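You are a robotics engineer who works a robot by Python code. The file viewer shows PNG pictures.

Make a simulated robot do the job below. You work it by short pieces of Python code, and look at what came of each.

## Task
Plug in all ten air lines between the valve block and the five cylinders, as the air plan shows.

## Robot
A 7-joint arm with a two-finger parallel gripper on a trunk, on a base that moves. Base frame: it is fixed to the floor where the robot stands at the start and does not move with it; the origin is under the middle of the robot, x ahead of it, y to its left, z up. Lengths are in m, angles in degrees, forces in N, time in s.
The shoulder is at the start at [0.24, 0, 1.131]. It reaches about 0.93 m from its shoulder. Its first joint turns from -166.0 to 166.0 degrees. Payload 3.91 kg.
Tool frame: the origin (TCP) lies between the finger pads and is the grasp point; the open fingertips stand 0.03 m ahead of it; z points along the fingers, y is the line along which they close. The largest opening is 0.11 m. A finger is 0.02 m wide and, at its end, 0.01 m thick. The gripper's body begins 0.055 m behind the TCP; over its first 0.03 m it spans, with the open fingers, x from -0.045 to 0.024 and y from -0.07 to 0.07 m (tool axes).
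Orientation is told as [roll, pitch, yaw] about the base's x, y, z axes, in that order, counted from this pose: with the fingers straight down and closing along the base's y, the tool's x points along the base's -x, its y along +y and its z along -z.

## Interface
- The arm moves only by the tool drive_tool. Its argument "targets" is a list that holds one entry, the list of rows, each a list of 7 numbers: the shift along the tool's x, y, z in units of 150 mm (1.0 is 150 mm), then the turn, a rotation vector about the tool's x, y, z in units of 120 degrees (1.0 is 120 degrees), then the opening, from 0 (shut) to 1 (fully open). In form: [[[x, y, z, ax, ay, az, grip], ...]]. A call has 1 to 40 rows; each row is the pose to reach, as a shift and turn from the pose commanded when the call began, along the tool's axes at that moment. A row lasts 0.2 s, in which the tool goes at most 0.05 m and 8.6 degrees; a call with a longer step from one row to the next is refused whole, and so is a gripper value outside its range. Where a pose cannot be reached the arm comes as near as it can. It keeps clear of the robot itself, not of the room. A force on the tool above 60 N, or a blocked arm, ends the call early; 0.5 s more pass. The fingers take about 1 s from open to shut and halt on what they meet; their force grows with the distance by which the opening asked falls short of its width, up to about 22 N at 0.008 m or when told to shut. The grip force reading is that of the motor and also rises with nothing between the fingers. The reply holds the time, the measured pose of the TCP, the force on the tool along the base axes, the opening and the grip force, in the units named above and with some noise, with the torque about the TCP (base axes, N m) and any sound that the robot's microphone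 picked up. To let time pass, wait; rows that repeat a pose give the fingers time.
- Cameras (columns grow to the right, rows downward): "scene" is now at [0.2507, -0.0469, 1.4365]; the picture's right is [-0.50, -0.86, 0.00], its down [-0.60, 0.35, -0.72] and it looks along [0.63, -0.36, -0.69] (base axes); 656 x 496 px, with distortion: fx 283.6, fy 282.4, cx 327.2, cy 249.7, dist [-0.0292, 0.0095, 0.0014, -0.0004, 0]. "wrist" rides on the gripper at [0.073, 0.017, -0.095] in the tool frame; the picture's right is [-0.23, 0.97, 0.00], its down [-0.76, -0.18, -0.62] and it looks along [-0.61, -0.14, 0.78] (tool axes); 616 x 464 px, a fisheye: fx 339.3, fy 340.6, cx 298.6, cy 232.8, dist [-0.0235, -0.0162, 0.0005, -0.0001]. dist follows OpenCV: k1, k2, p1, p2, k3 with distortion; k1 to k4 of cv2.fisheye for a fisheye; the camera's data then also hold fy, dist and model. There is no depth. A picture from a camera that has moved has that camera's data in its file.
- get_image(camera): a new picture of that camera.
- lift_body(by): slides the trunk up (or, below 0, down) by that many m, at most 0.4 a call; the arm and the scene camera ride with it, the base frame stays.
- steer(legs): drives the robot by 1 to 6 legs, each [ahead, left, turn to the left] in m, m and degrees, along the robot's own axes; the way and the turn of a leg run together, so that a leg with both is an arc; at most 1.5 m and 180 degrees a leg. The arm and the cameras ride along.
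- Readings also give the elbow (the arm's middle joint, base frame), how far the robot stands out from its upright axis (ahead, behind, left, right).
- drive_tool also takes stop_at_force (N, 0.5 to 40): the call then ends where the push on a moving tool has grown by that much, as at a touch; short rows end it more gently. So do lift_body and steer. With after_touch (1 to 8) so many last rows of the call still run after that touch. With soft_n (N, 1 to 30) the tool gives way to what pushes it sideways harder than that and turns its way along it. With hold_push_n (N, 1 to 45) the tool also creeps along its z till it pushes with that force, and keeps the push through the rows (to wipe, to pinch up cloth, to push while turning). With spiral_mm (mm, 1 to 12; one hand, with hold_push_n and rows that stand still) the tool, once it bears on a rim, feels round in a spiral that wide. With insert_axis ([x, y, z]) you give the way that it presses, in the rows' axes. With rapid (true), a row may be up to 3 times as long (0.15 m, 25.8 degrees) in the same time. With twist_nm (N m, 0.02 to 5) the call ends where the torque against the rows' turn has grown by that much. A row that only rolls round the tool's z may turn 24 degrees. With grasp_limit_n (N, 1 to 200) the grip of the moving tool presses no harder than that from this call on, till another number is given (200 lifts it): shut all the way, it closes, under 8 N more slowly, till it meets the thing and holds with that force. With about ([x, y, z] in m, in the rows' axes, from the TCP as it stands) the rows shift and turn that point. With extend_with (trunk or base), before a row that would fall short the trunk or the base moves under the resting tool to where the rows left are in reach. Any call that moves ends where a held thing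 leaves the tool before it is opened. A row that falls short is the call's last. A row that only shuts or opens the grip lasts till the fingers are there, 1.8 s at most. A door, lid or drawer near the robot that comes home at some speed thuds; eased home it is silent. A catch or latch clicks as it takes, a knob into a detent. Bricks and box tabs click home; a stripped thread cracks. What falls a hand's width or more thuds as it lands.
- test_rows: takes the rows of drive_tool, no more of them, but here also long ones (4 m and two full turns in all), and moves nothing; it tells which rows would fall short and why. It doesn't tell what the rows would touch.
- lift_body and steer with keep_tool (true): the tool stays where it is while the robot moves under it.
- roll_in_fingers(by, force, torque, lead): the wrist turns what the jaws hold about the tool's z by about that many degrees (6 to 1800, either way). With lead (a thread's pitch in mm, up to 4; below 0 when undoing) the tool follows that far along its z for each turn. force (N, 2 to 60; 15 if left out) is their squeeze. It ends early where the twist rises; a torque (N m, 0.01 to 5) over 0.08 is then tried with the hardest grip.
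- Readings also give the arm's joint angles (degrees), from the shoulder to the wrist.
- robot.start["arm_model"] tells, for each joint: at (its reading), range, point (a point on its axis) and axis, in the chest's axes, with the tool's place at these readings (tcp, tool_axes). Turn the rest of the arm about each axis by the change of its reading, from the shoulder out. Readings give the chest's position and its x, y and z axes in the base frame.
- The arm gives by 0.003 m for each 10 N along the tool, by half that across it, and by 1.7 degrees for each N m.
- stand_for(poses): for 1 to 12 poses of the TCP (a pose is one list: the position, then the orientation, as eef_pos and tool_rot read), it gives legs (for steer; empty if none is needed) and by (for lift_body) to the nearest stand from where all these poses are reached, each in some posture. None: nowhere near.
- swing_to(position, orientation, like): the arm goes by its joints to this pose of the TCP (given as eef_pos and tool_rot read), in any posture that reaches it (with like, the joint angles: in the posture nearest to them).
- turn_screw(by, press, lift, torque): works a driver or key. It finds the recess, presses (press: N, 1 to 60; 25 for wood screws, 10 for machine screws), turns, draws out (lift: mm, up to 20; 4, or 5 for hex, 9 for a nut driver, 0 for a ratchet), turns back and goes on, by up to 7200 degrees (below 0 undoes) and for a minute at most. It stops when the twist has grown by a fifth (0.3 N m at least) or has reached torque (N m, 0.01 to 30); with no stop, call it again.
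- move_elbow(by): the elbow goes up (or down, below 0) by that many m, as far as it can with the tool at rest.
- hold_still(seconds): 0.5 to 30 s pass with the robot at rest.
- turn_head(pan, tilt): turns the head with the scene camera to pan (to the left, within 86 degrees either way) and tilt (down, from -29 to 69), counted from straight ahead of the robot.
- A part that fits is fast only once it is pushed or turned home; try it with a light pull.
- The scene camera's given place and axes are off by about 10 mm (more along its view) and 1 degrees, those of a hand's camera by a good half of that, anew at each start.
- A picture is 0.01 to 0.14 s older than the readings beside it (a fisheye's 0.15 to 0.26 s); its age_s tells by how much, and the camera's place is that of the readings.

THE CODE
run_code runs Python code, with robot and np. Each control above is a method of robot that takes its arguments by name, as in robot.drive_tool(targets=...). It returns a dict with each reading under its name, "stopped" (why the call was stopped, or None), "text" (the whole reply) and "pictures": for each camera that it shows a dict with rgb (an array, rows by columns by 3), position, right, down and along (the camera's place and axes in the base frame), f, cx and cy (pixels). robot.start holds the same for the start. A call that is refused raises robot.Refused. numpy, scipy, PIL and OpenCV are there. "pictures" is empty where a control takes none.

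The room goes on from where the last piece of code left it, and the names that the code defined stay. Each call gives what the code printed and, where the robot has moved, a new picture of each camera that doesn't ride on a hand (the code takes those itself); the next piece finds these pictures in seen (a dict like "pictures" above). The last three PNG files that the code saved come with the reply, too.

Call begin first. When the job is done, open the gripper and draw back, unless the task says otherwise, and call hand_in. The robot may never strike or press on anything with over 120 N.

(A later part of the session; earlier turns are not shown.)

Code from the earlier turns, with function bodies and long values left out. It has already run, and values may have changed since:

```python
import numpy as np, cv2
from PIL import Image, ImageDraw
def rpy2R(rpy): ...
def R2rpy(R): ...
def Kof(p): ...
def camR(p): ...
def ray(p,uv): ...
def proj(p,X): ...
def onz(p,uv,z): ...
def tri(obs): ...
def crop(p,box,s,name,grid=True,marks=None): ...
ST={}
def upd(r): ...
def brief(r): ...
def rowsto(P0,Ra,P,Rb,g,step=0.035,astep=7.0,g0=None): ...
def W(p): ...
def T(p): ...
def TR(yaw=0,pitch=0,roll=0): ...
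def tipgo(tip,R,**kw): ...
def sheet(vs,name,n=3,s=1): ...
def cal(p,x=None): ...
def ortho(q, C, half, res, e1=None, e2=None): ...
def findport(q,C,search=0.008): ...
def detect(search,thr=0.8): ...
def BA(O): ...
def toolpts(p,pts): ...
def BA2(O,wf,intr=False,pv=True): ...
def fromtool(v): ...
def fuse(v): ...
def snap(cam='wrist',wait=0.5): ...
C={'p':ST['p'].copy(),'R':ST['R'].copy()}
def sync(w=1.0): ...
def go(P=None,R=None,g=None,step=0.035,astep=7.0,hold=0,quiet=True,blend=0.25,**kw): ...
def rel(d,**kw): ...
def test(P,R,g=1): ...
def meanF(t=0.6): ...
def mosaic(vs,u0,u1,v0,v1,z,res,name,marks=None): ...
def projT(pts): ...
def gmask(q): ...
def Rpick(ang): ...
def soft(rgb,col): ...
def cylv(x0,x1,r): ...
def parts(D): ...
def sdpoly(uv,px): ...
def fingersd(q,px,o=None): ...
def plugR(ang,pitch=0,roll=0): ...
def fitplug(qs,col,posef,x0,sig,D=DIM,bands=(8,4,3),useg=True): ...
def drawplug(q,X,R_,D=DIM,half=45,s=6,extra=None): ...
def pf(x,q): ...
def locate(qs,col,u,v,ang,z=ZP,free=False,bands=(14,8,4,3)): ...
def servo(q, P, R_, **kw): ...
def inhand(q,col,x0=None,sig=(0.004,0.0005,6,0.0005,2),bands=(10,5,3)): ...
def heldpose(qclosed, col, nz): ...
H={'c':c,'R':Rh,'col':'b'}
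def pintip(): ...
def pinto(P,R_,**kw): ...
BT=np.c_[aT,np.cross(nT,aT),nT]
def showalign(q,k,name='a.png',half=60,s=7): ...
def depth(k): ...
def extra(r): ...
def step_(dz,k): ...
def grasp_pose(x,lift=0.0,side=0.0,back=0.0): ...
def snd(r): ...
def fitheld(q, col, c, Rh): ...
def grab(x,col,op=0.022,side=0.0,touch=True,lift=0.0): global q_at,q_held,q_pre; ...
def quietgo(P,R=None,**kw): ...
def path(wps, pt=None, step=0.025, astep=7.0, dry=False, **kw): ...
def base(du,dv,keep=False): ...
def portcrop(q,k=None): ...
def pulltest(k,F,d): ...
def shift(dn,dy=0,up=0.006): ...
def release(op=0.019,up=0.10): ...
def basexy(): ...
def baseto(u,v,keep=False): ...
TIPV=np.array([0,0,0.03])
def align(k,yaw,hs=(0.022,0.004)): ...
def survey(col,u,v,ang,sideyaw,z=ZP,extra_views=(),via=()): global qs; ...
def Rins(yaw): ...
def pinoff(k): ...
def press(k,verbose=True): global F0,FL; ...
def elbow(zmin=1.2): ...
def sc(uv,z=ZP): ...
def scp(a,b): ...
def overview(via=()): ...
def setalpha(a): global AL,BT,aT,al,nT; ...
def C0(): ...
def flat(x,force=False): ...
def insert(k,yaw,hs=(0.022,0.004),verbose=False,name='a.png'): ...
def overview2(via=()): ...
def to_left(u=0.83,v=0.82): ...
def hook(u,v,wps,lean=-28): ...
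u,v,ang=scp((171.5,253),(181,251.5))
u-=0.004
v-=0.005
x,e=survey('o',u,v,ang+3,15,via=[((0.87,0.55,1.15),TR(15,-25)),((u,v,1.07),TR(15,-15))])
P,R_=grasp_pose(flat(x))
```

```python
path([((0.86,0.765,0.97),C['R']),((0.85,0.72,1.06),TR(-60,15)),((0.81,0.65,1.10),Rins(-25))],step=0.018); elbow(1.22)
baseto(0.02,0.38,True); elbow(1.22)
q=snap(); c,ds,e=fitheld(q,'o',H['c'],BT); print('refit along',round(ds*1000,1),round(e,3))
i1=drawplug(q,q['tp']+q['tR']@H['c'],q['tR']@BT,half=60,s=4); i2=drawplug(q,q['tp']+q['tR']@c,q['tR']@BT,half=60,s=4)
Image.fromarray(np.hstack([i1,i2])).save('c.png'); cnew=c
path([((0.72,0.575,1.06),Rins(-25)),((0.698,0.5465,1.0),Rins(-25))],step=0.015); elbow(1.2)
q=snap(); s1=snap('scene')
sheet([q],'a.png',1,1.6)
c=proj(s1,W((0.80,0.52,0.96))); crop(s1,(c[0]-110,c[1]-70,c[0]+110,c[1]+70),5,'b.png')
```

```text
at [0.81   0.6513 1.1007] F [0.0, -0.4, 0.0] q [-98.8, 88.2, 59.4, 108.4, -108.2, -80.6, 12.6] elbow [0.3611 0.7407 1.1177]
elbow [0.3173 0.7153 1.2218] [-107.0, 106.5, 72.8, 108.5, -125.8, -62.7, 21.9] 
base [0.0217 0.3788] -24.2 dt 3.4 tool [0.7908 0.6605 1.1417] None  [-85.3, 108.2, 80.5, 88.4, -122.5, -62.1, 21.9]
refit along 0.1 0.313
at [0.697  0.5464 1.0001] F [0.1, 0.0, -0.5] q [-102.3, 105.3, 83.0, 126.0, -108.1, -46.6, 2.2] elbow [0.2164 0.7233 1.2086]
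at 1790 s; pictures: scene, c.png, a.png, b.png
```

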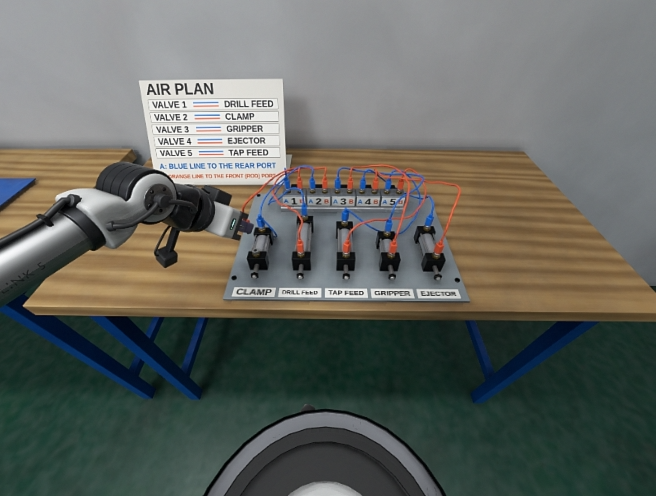

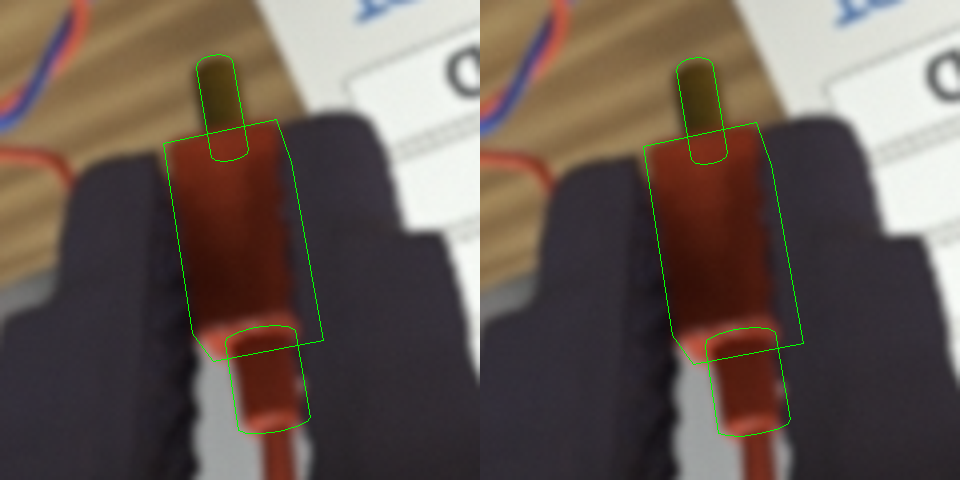

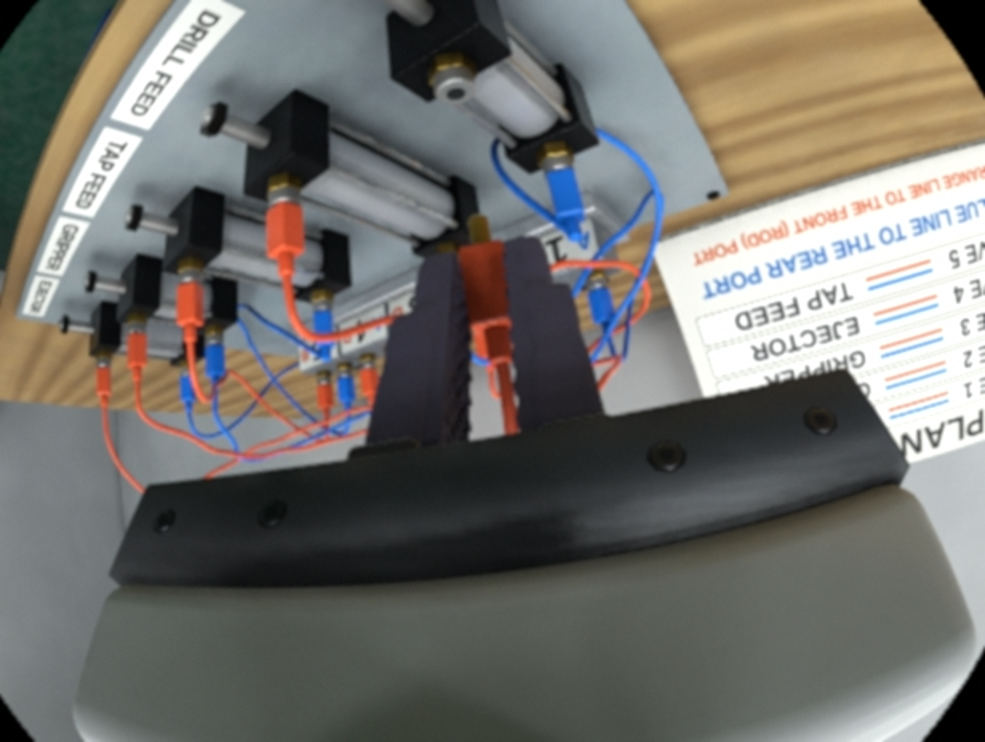

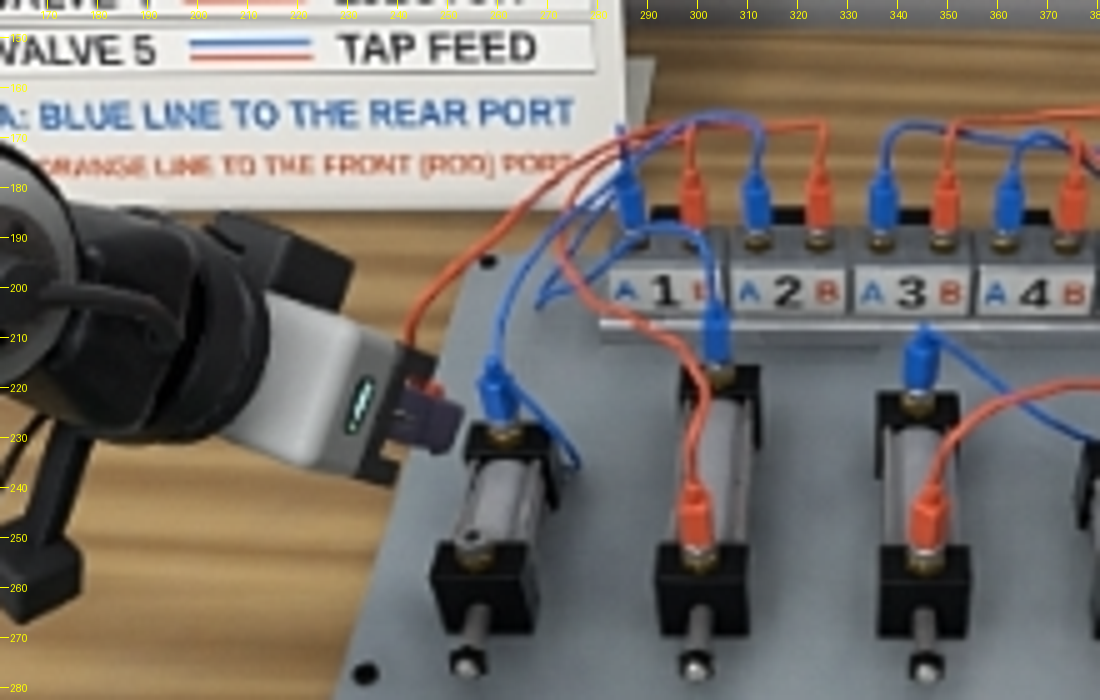

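```python
path([((0.700,0.5452,0.978),Rins(-25))],step=0.01); res=insert('clF',-25)
if res=='ok':
    qa=release(op=0.022); sheet([qa],'b.png',1,1.6)
```

```text
at [0.7003 0.5448 0.9781] F [0.2, 0.0, -0.9] q [-101.6, 104.3, 86.1, 127.1, -103.7, -44.3, 0.5] elbow [0.2189 0.727  1.2013]
port seen True 0.95 [ 1.4 -1.5  0. ]
port seen True 0.94 [ 0.3 -0.1  0. ]
final: pin-map n,y,z [0.7 0.8 5. ] port n,y 0.75 [ 0.1 -0.1]
ON THE RIM depth -3.1 Fn,y [-0.4 -0.2] Fz 6.6 pin-map [ 0.4 -1.4]
retry at -0.0018
seated depth 7.7 ['snap'] pin-map n,y [-2.8 -0.3] Fn,y [1.4 0.8]
pull [ 0.   4.9 -4.2] depth 7.9 []
clF ok
at 1824 s; pictures: scene, a.png, b.png
```

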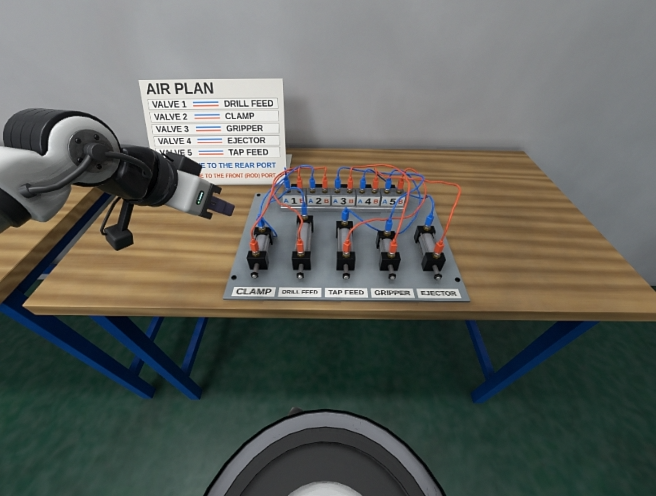

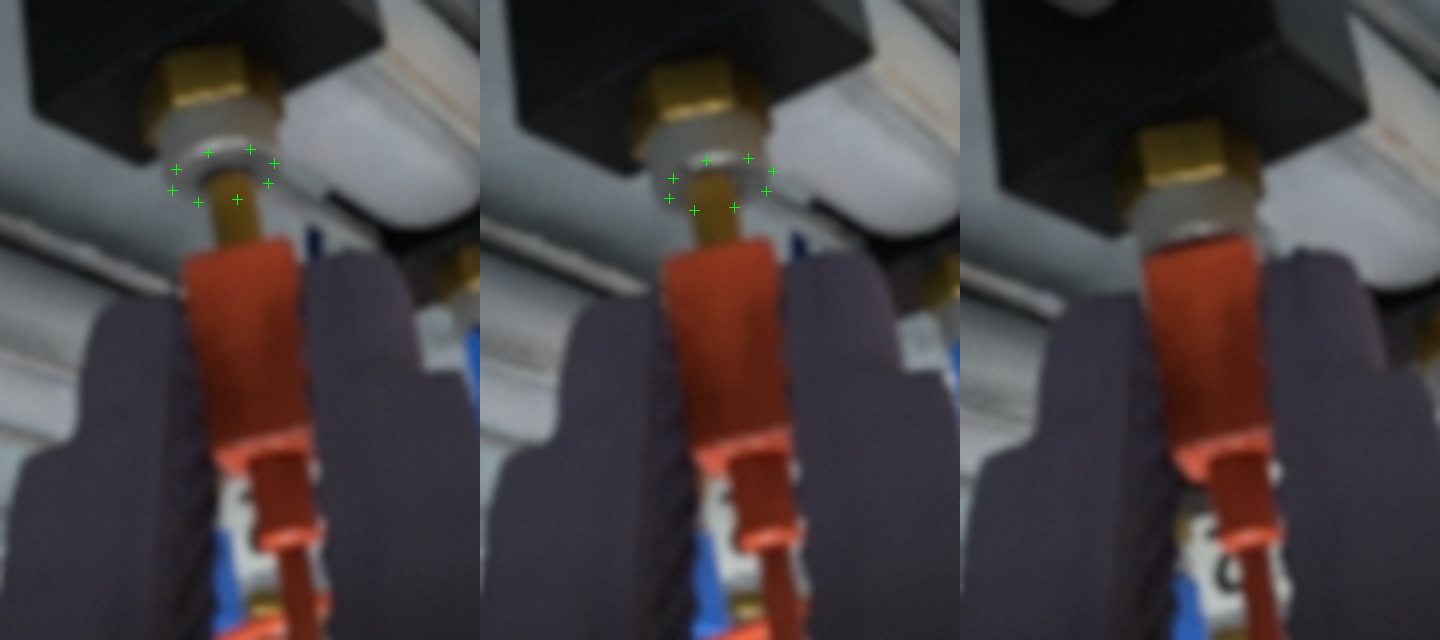

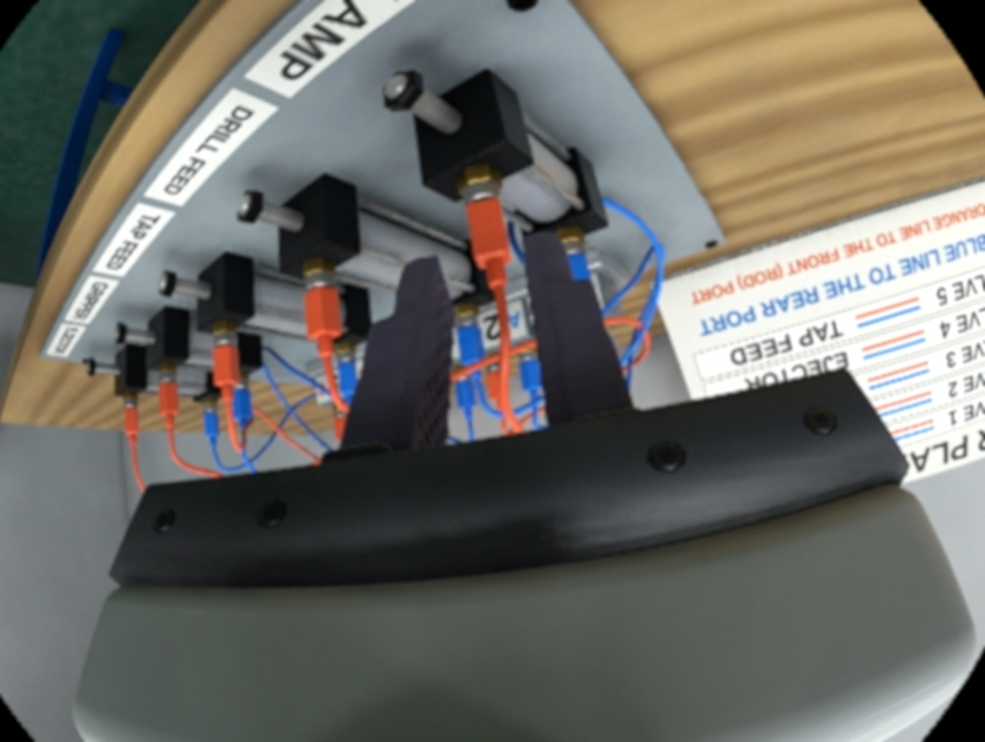

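```python
go(g=1)
path([((0.70,0.55,1.15),TR(0,-25))],pt=TIPV); elbow(1.25)
views=[]
for P in [(0.74,0.50,1.12),(0.74,0.25,1.12)]:
    path([(P,TR(0,-30))],pt=TIPV); elbow(1.22); views.append(snap())
for P in [(0.90,0.26,1.13),(0.90,0.46,1.13)]:
    path([(P,TR(0,-20))],pt=TIPV); elbow(1.22); views.append(snap())
def big(qs,name):
    ims=[np.array(Image.fromarray(q['rgb'][:300]).rotate(180).resize((1232,600),Image.LANCZOS)) for q in qs]
    Image.fromarray(np.vstack(ims)).save(name)
big(views[:2],'a.png'); big(views[2:],'b.png')
```

```text
at [0.7012 0.549  1.1486] F [0.3, 0.2, 0.3] q [-86.3, 107.1, 60.8, 112.8, -104.3, -87.4, -33.3] elbow [0.3052 0.7186 1.2305]
at [0.7405 0.4997 1.1197] F [0.5, 0.5, -0.1] q [-79.9, 106.6, 66.0, 116.5, -96.3, -80.5, -41.8] elbow [0.3453 0.7107 1.23  ]
at [0.7392 0.2499 1.1193] F [0.3, 0.4, -0.4] q [-43.5, 110.3, 68.0, 116.4, -88.7, -92.4, -75.5] elbow [0.5201 0.5882 1.2488]
at [0.9013 0.2585 1.1296] F [0.6, 0.6, 0.3] q [-25.8, 108.6, 76.6, 72.2, -89.5, -94.6, -47.2] elbow [0.5798 0.5    1.2341]
at [0.8984 0.4622 1.13  ] F [-1.2, 0.9, -0.9] q [-46.5, 105.0, 71.7, 74.9, -90.2, -93.8, -29.8] elbow [0.5168 0.6085 1.2134]
at 1838 s; pictures: scene, a.png, b.png
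```

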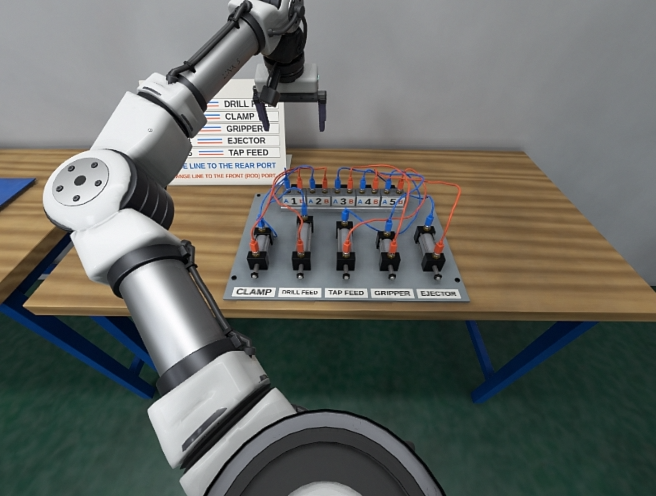

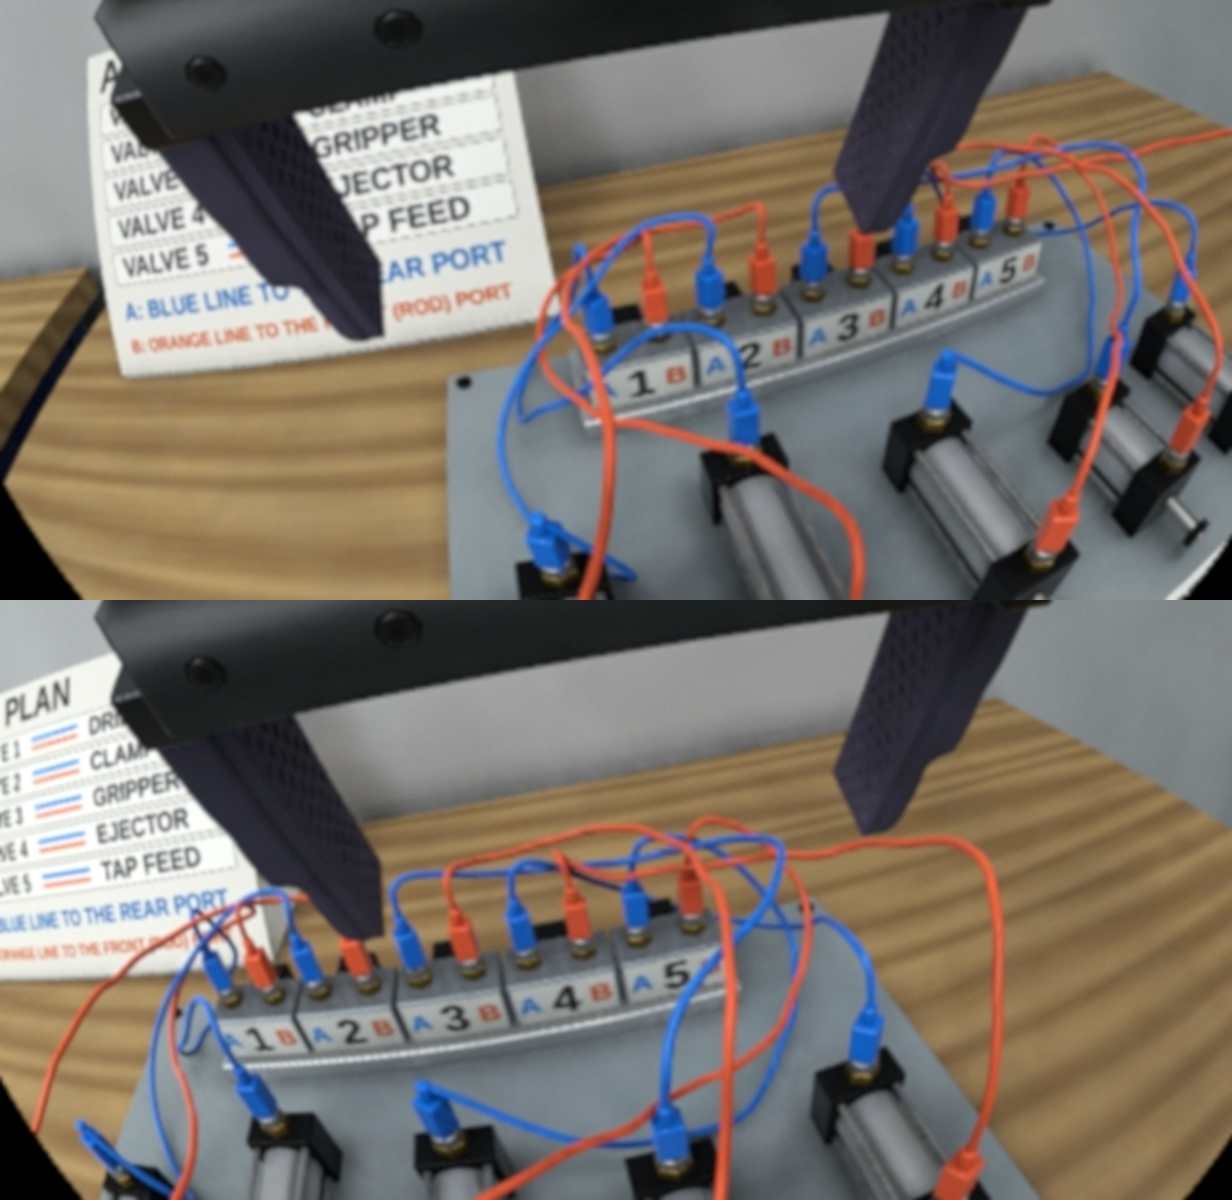

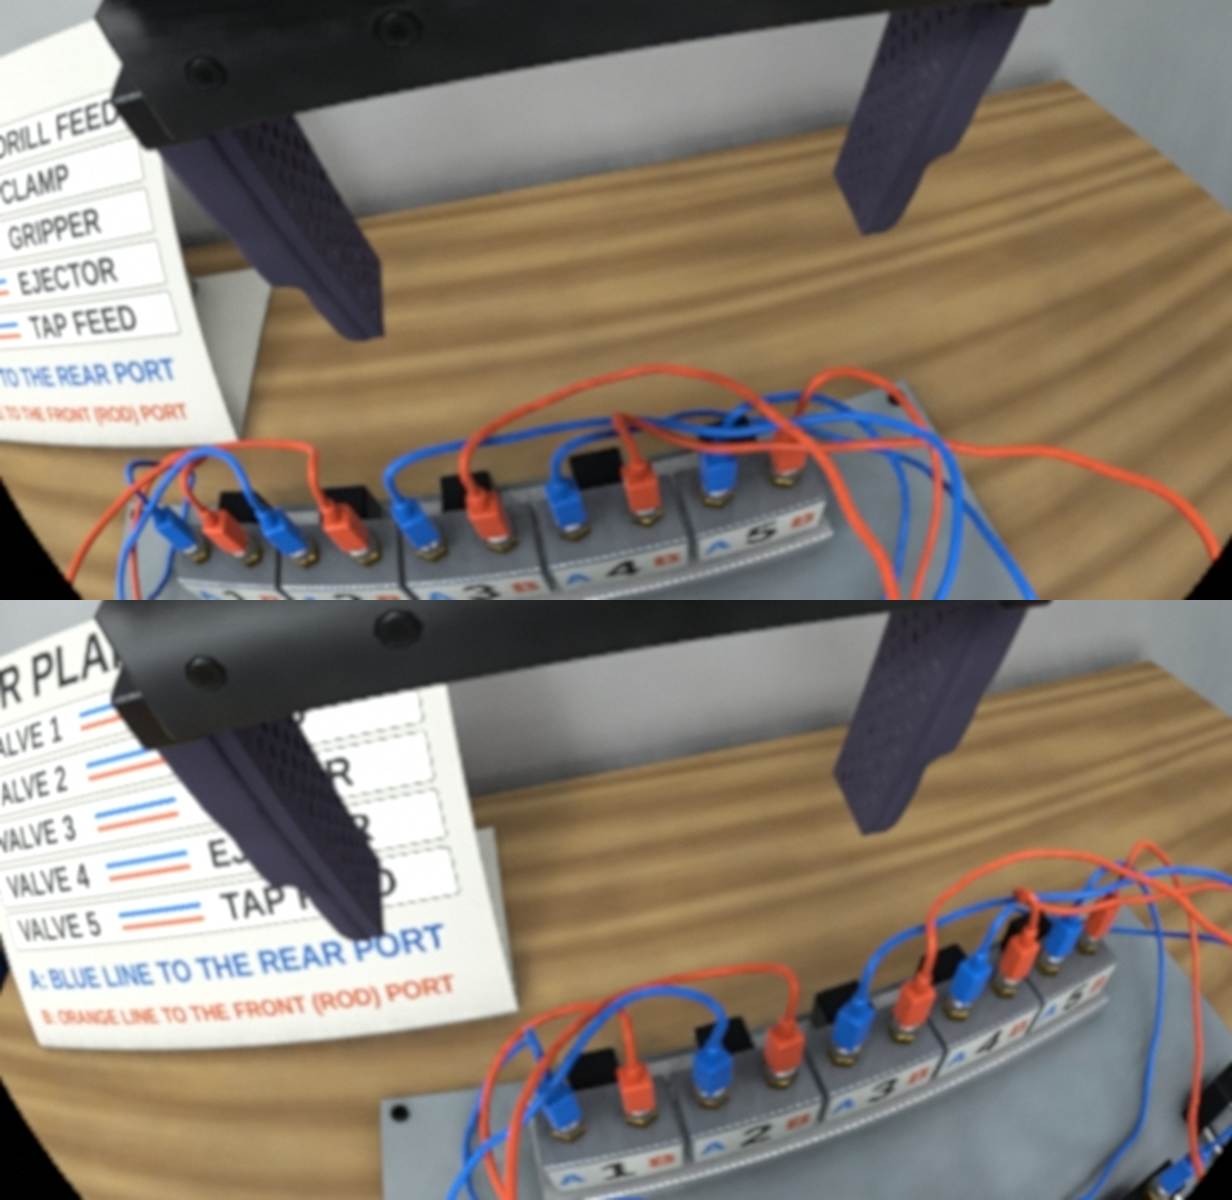

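```python
views=[]
path([((0.74,0.46,1.15),TR(0,-15))],pt=TIPV); elbow(1.23)
for P in [(0.655,0.47,1.10),(0.655,0.22,1.10)]:
    path([(P,TR(0,-15))],pt=TIPV); elbow(1.22); views.append(snap())
big(views,'a.png')
path([((0.62,0.45,1.20),TR(0,-10)),((0.52,0.72,1.22),TR(0,-5))],pt=TIPV); elbow(1.25)
robot.hold_still(seconds=3)
s1=snap('scene'); c=proj(s1,W((0.83,0.35,0.93))); crop(s1,(c[0]-140,c[1]-70,c[0]+140,c[1]+85),5,'b.png')
print(ST['o'])
```

```text
at [0.74   0.4614 1.1486] F [1.0, -0.3, 0.0] q [-64.5, 105.7, 61.6, 103.5, -102.1, -101.7, -43.7] elbow [0.4313 0.6775 1.2228]
at [0.6562 0.4707 1.0994] F [0.7, -0.3, 0.5] q [-78.4, 103.3, 60.6, 122.2, -106.1, -96.6, -48.4] elbow [0.3545 0.7135 1.2114]
at [0.655  0.2205 1.099 ] F [-0.5, 0.0, 0.6] q [-40.0, 112.5, 67.3, 118.3, -105.6, -96.1, -82.6] elbow [0.527  0.5689 1.2646]
at [0.5199 0.718  1.2199] F [0.1, 0.1, 0.7] q [-105.3, 111.0, 54.8, 94.8, -117.3, -115.3, -2.8] elbow [0.1977 0.7018 1.2543]
0.11
at 1853 s; pictures: scene, a.png, b.png
```

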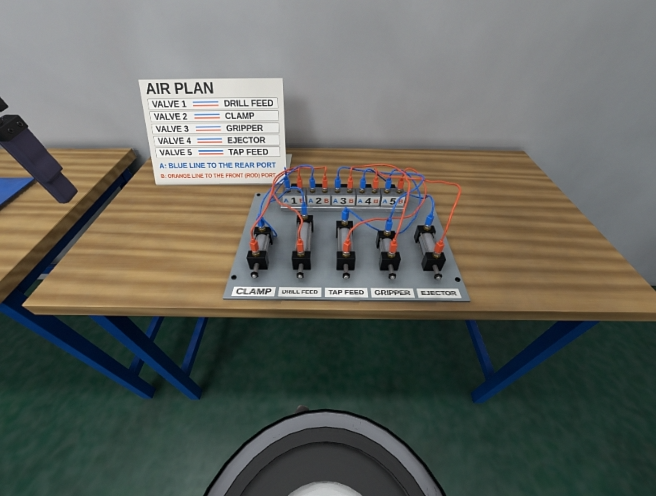

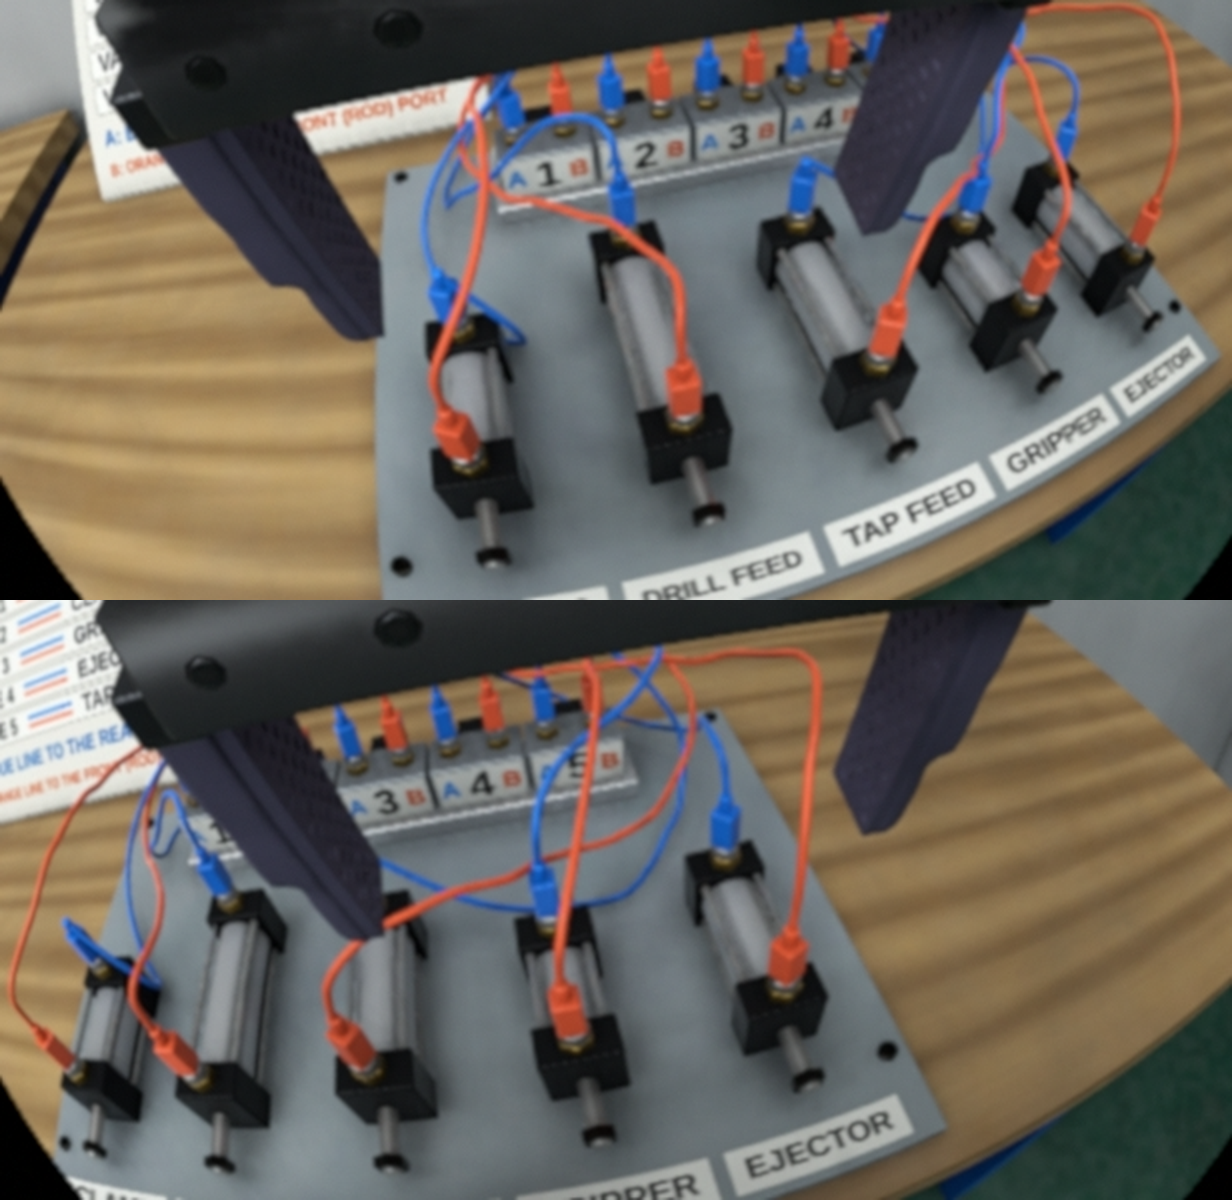

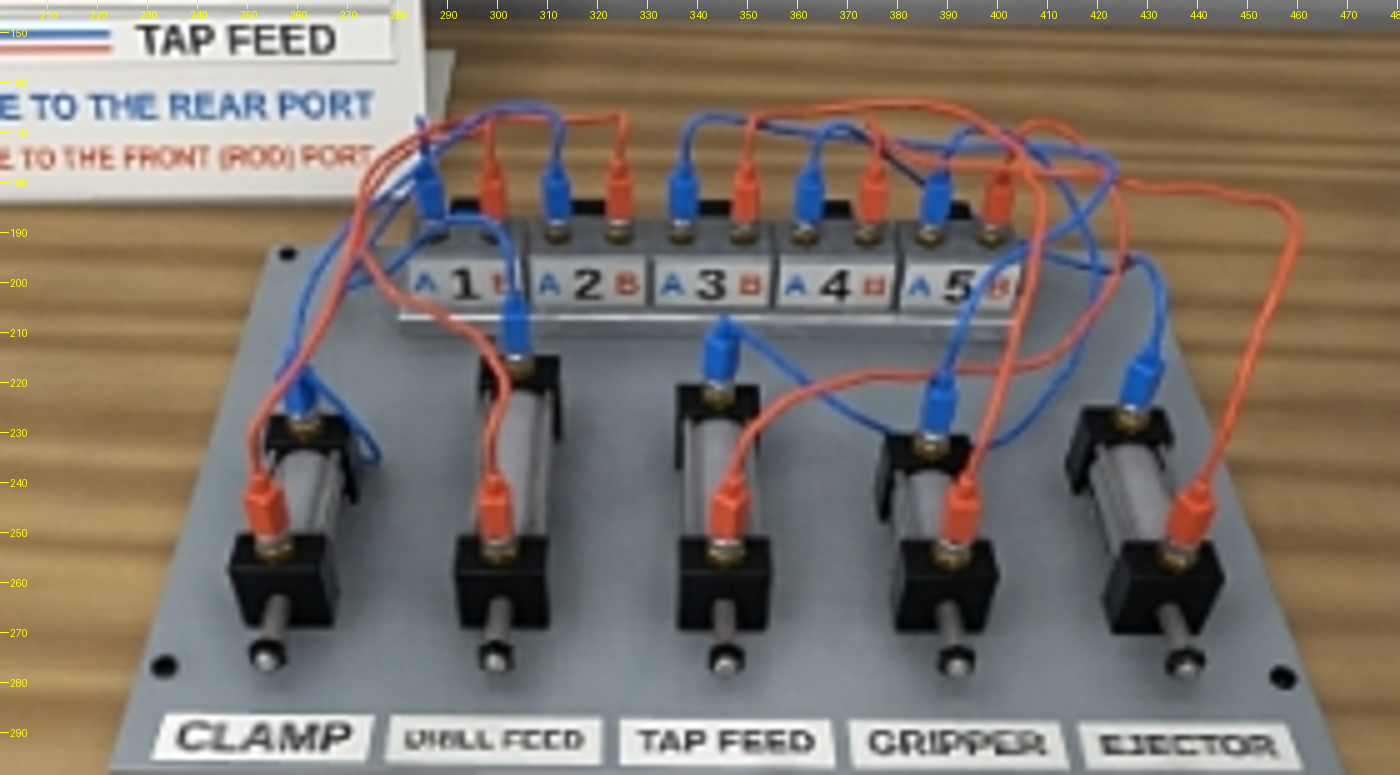

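Request:
hand_in()

```text
Handed in.
```

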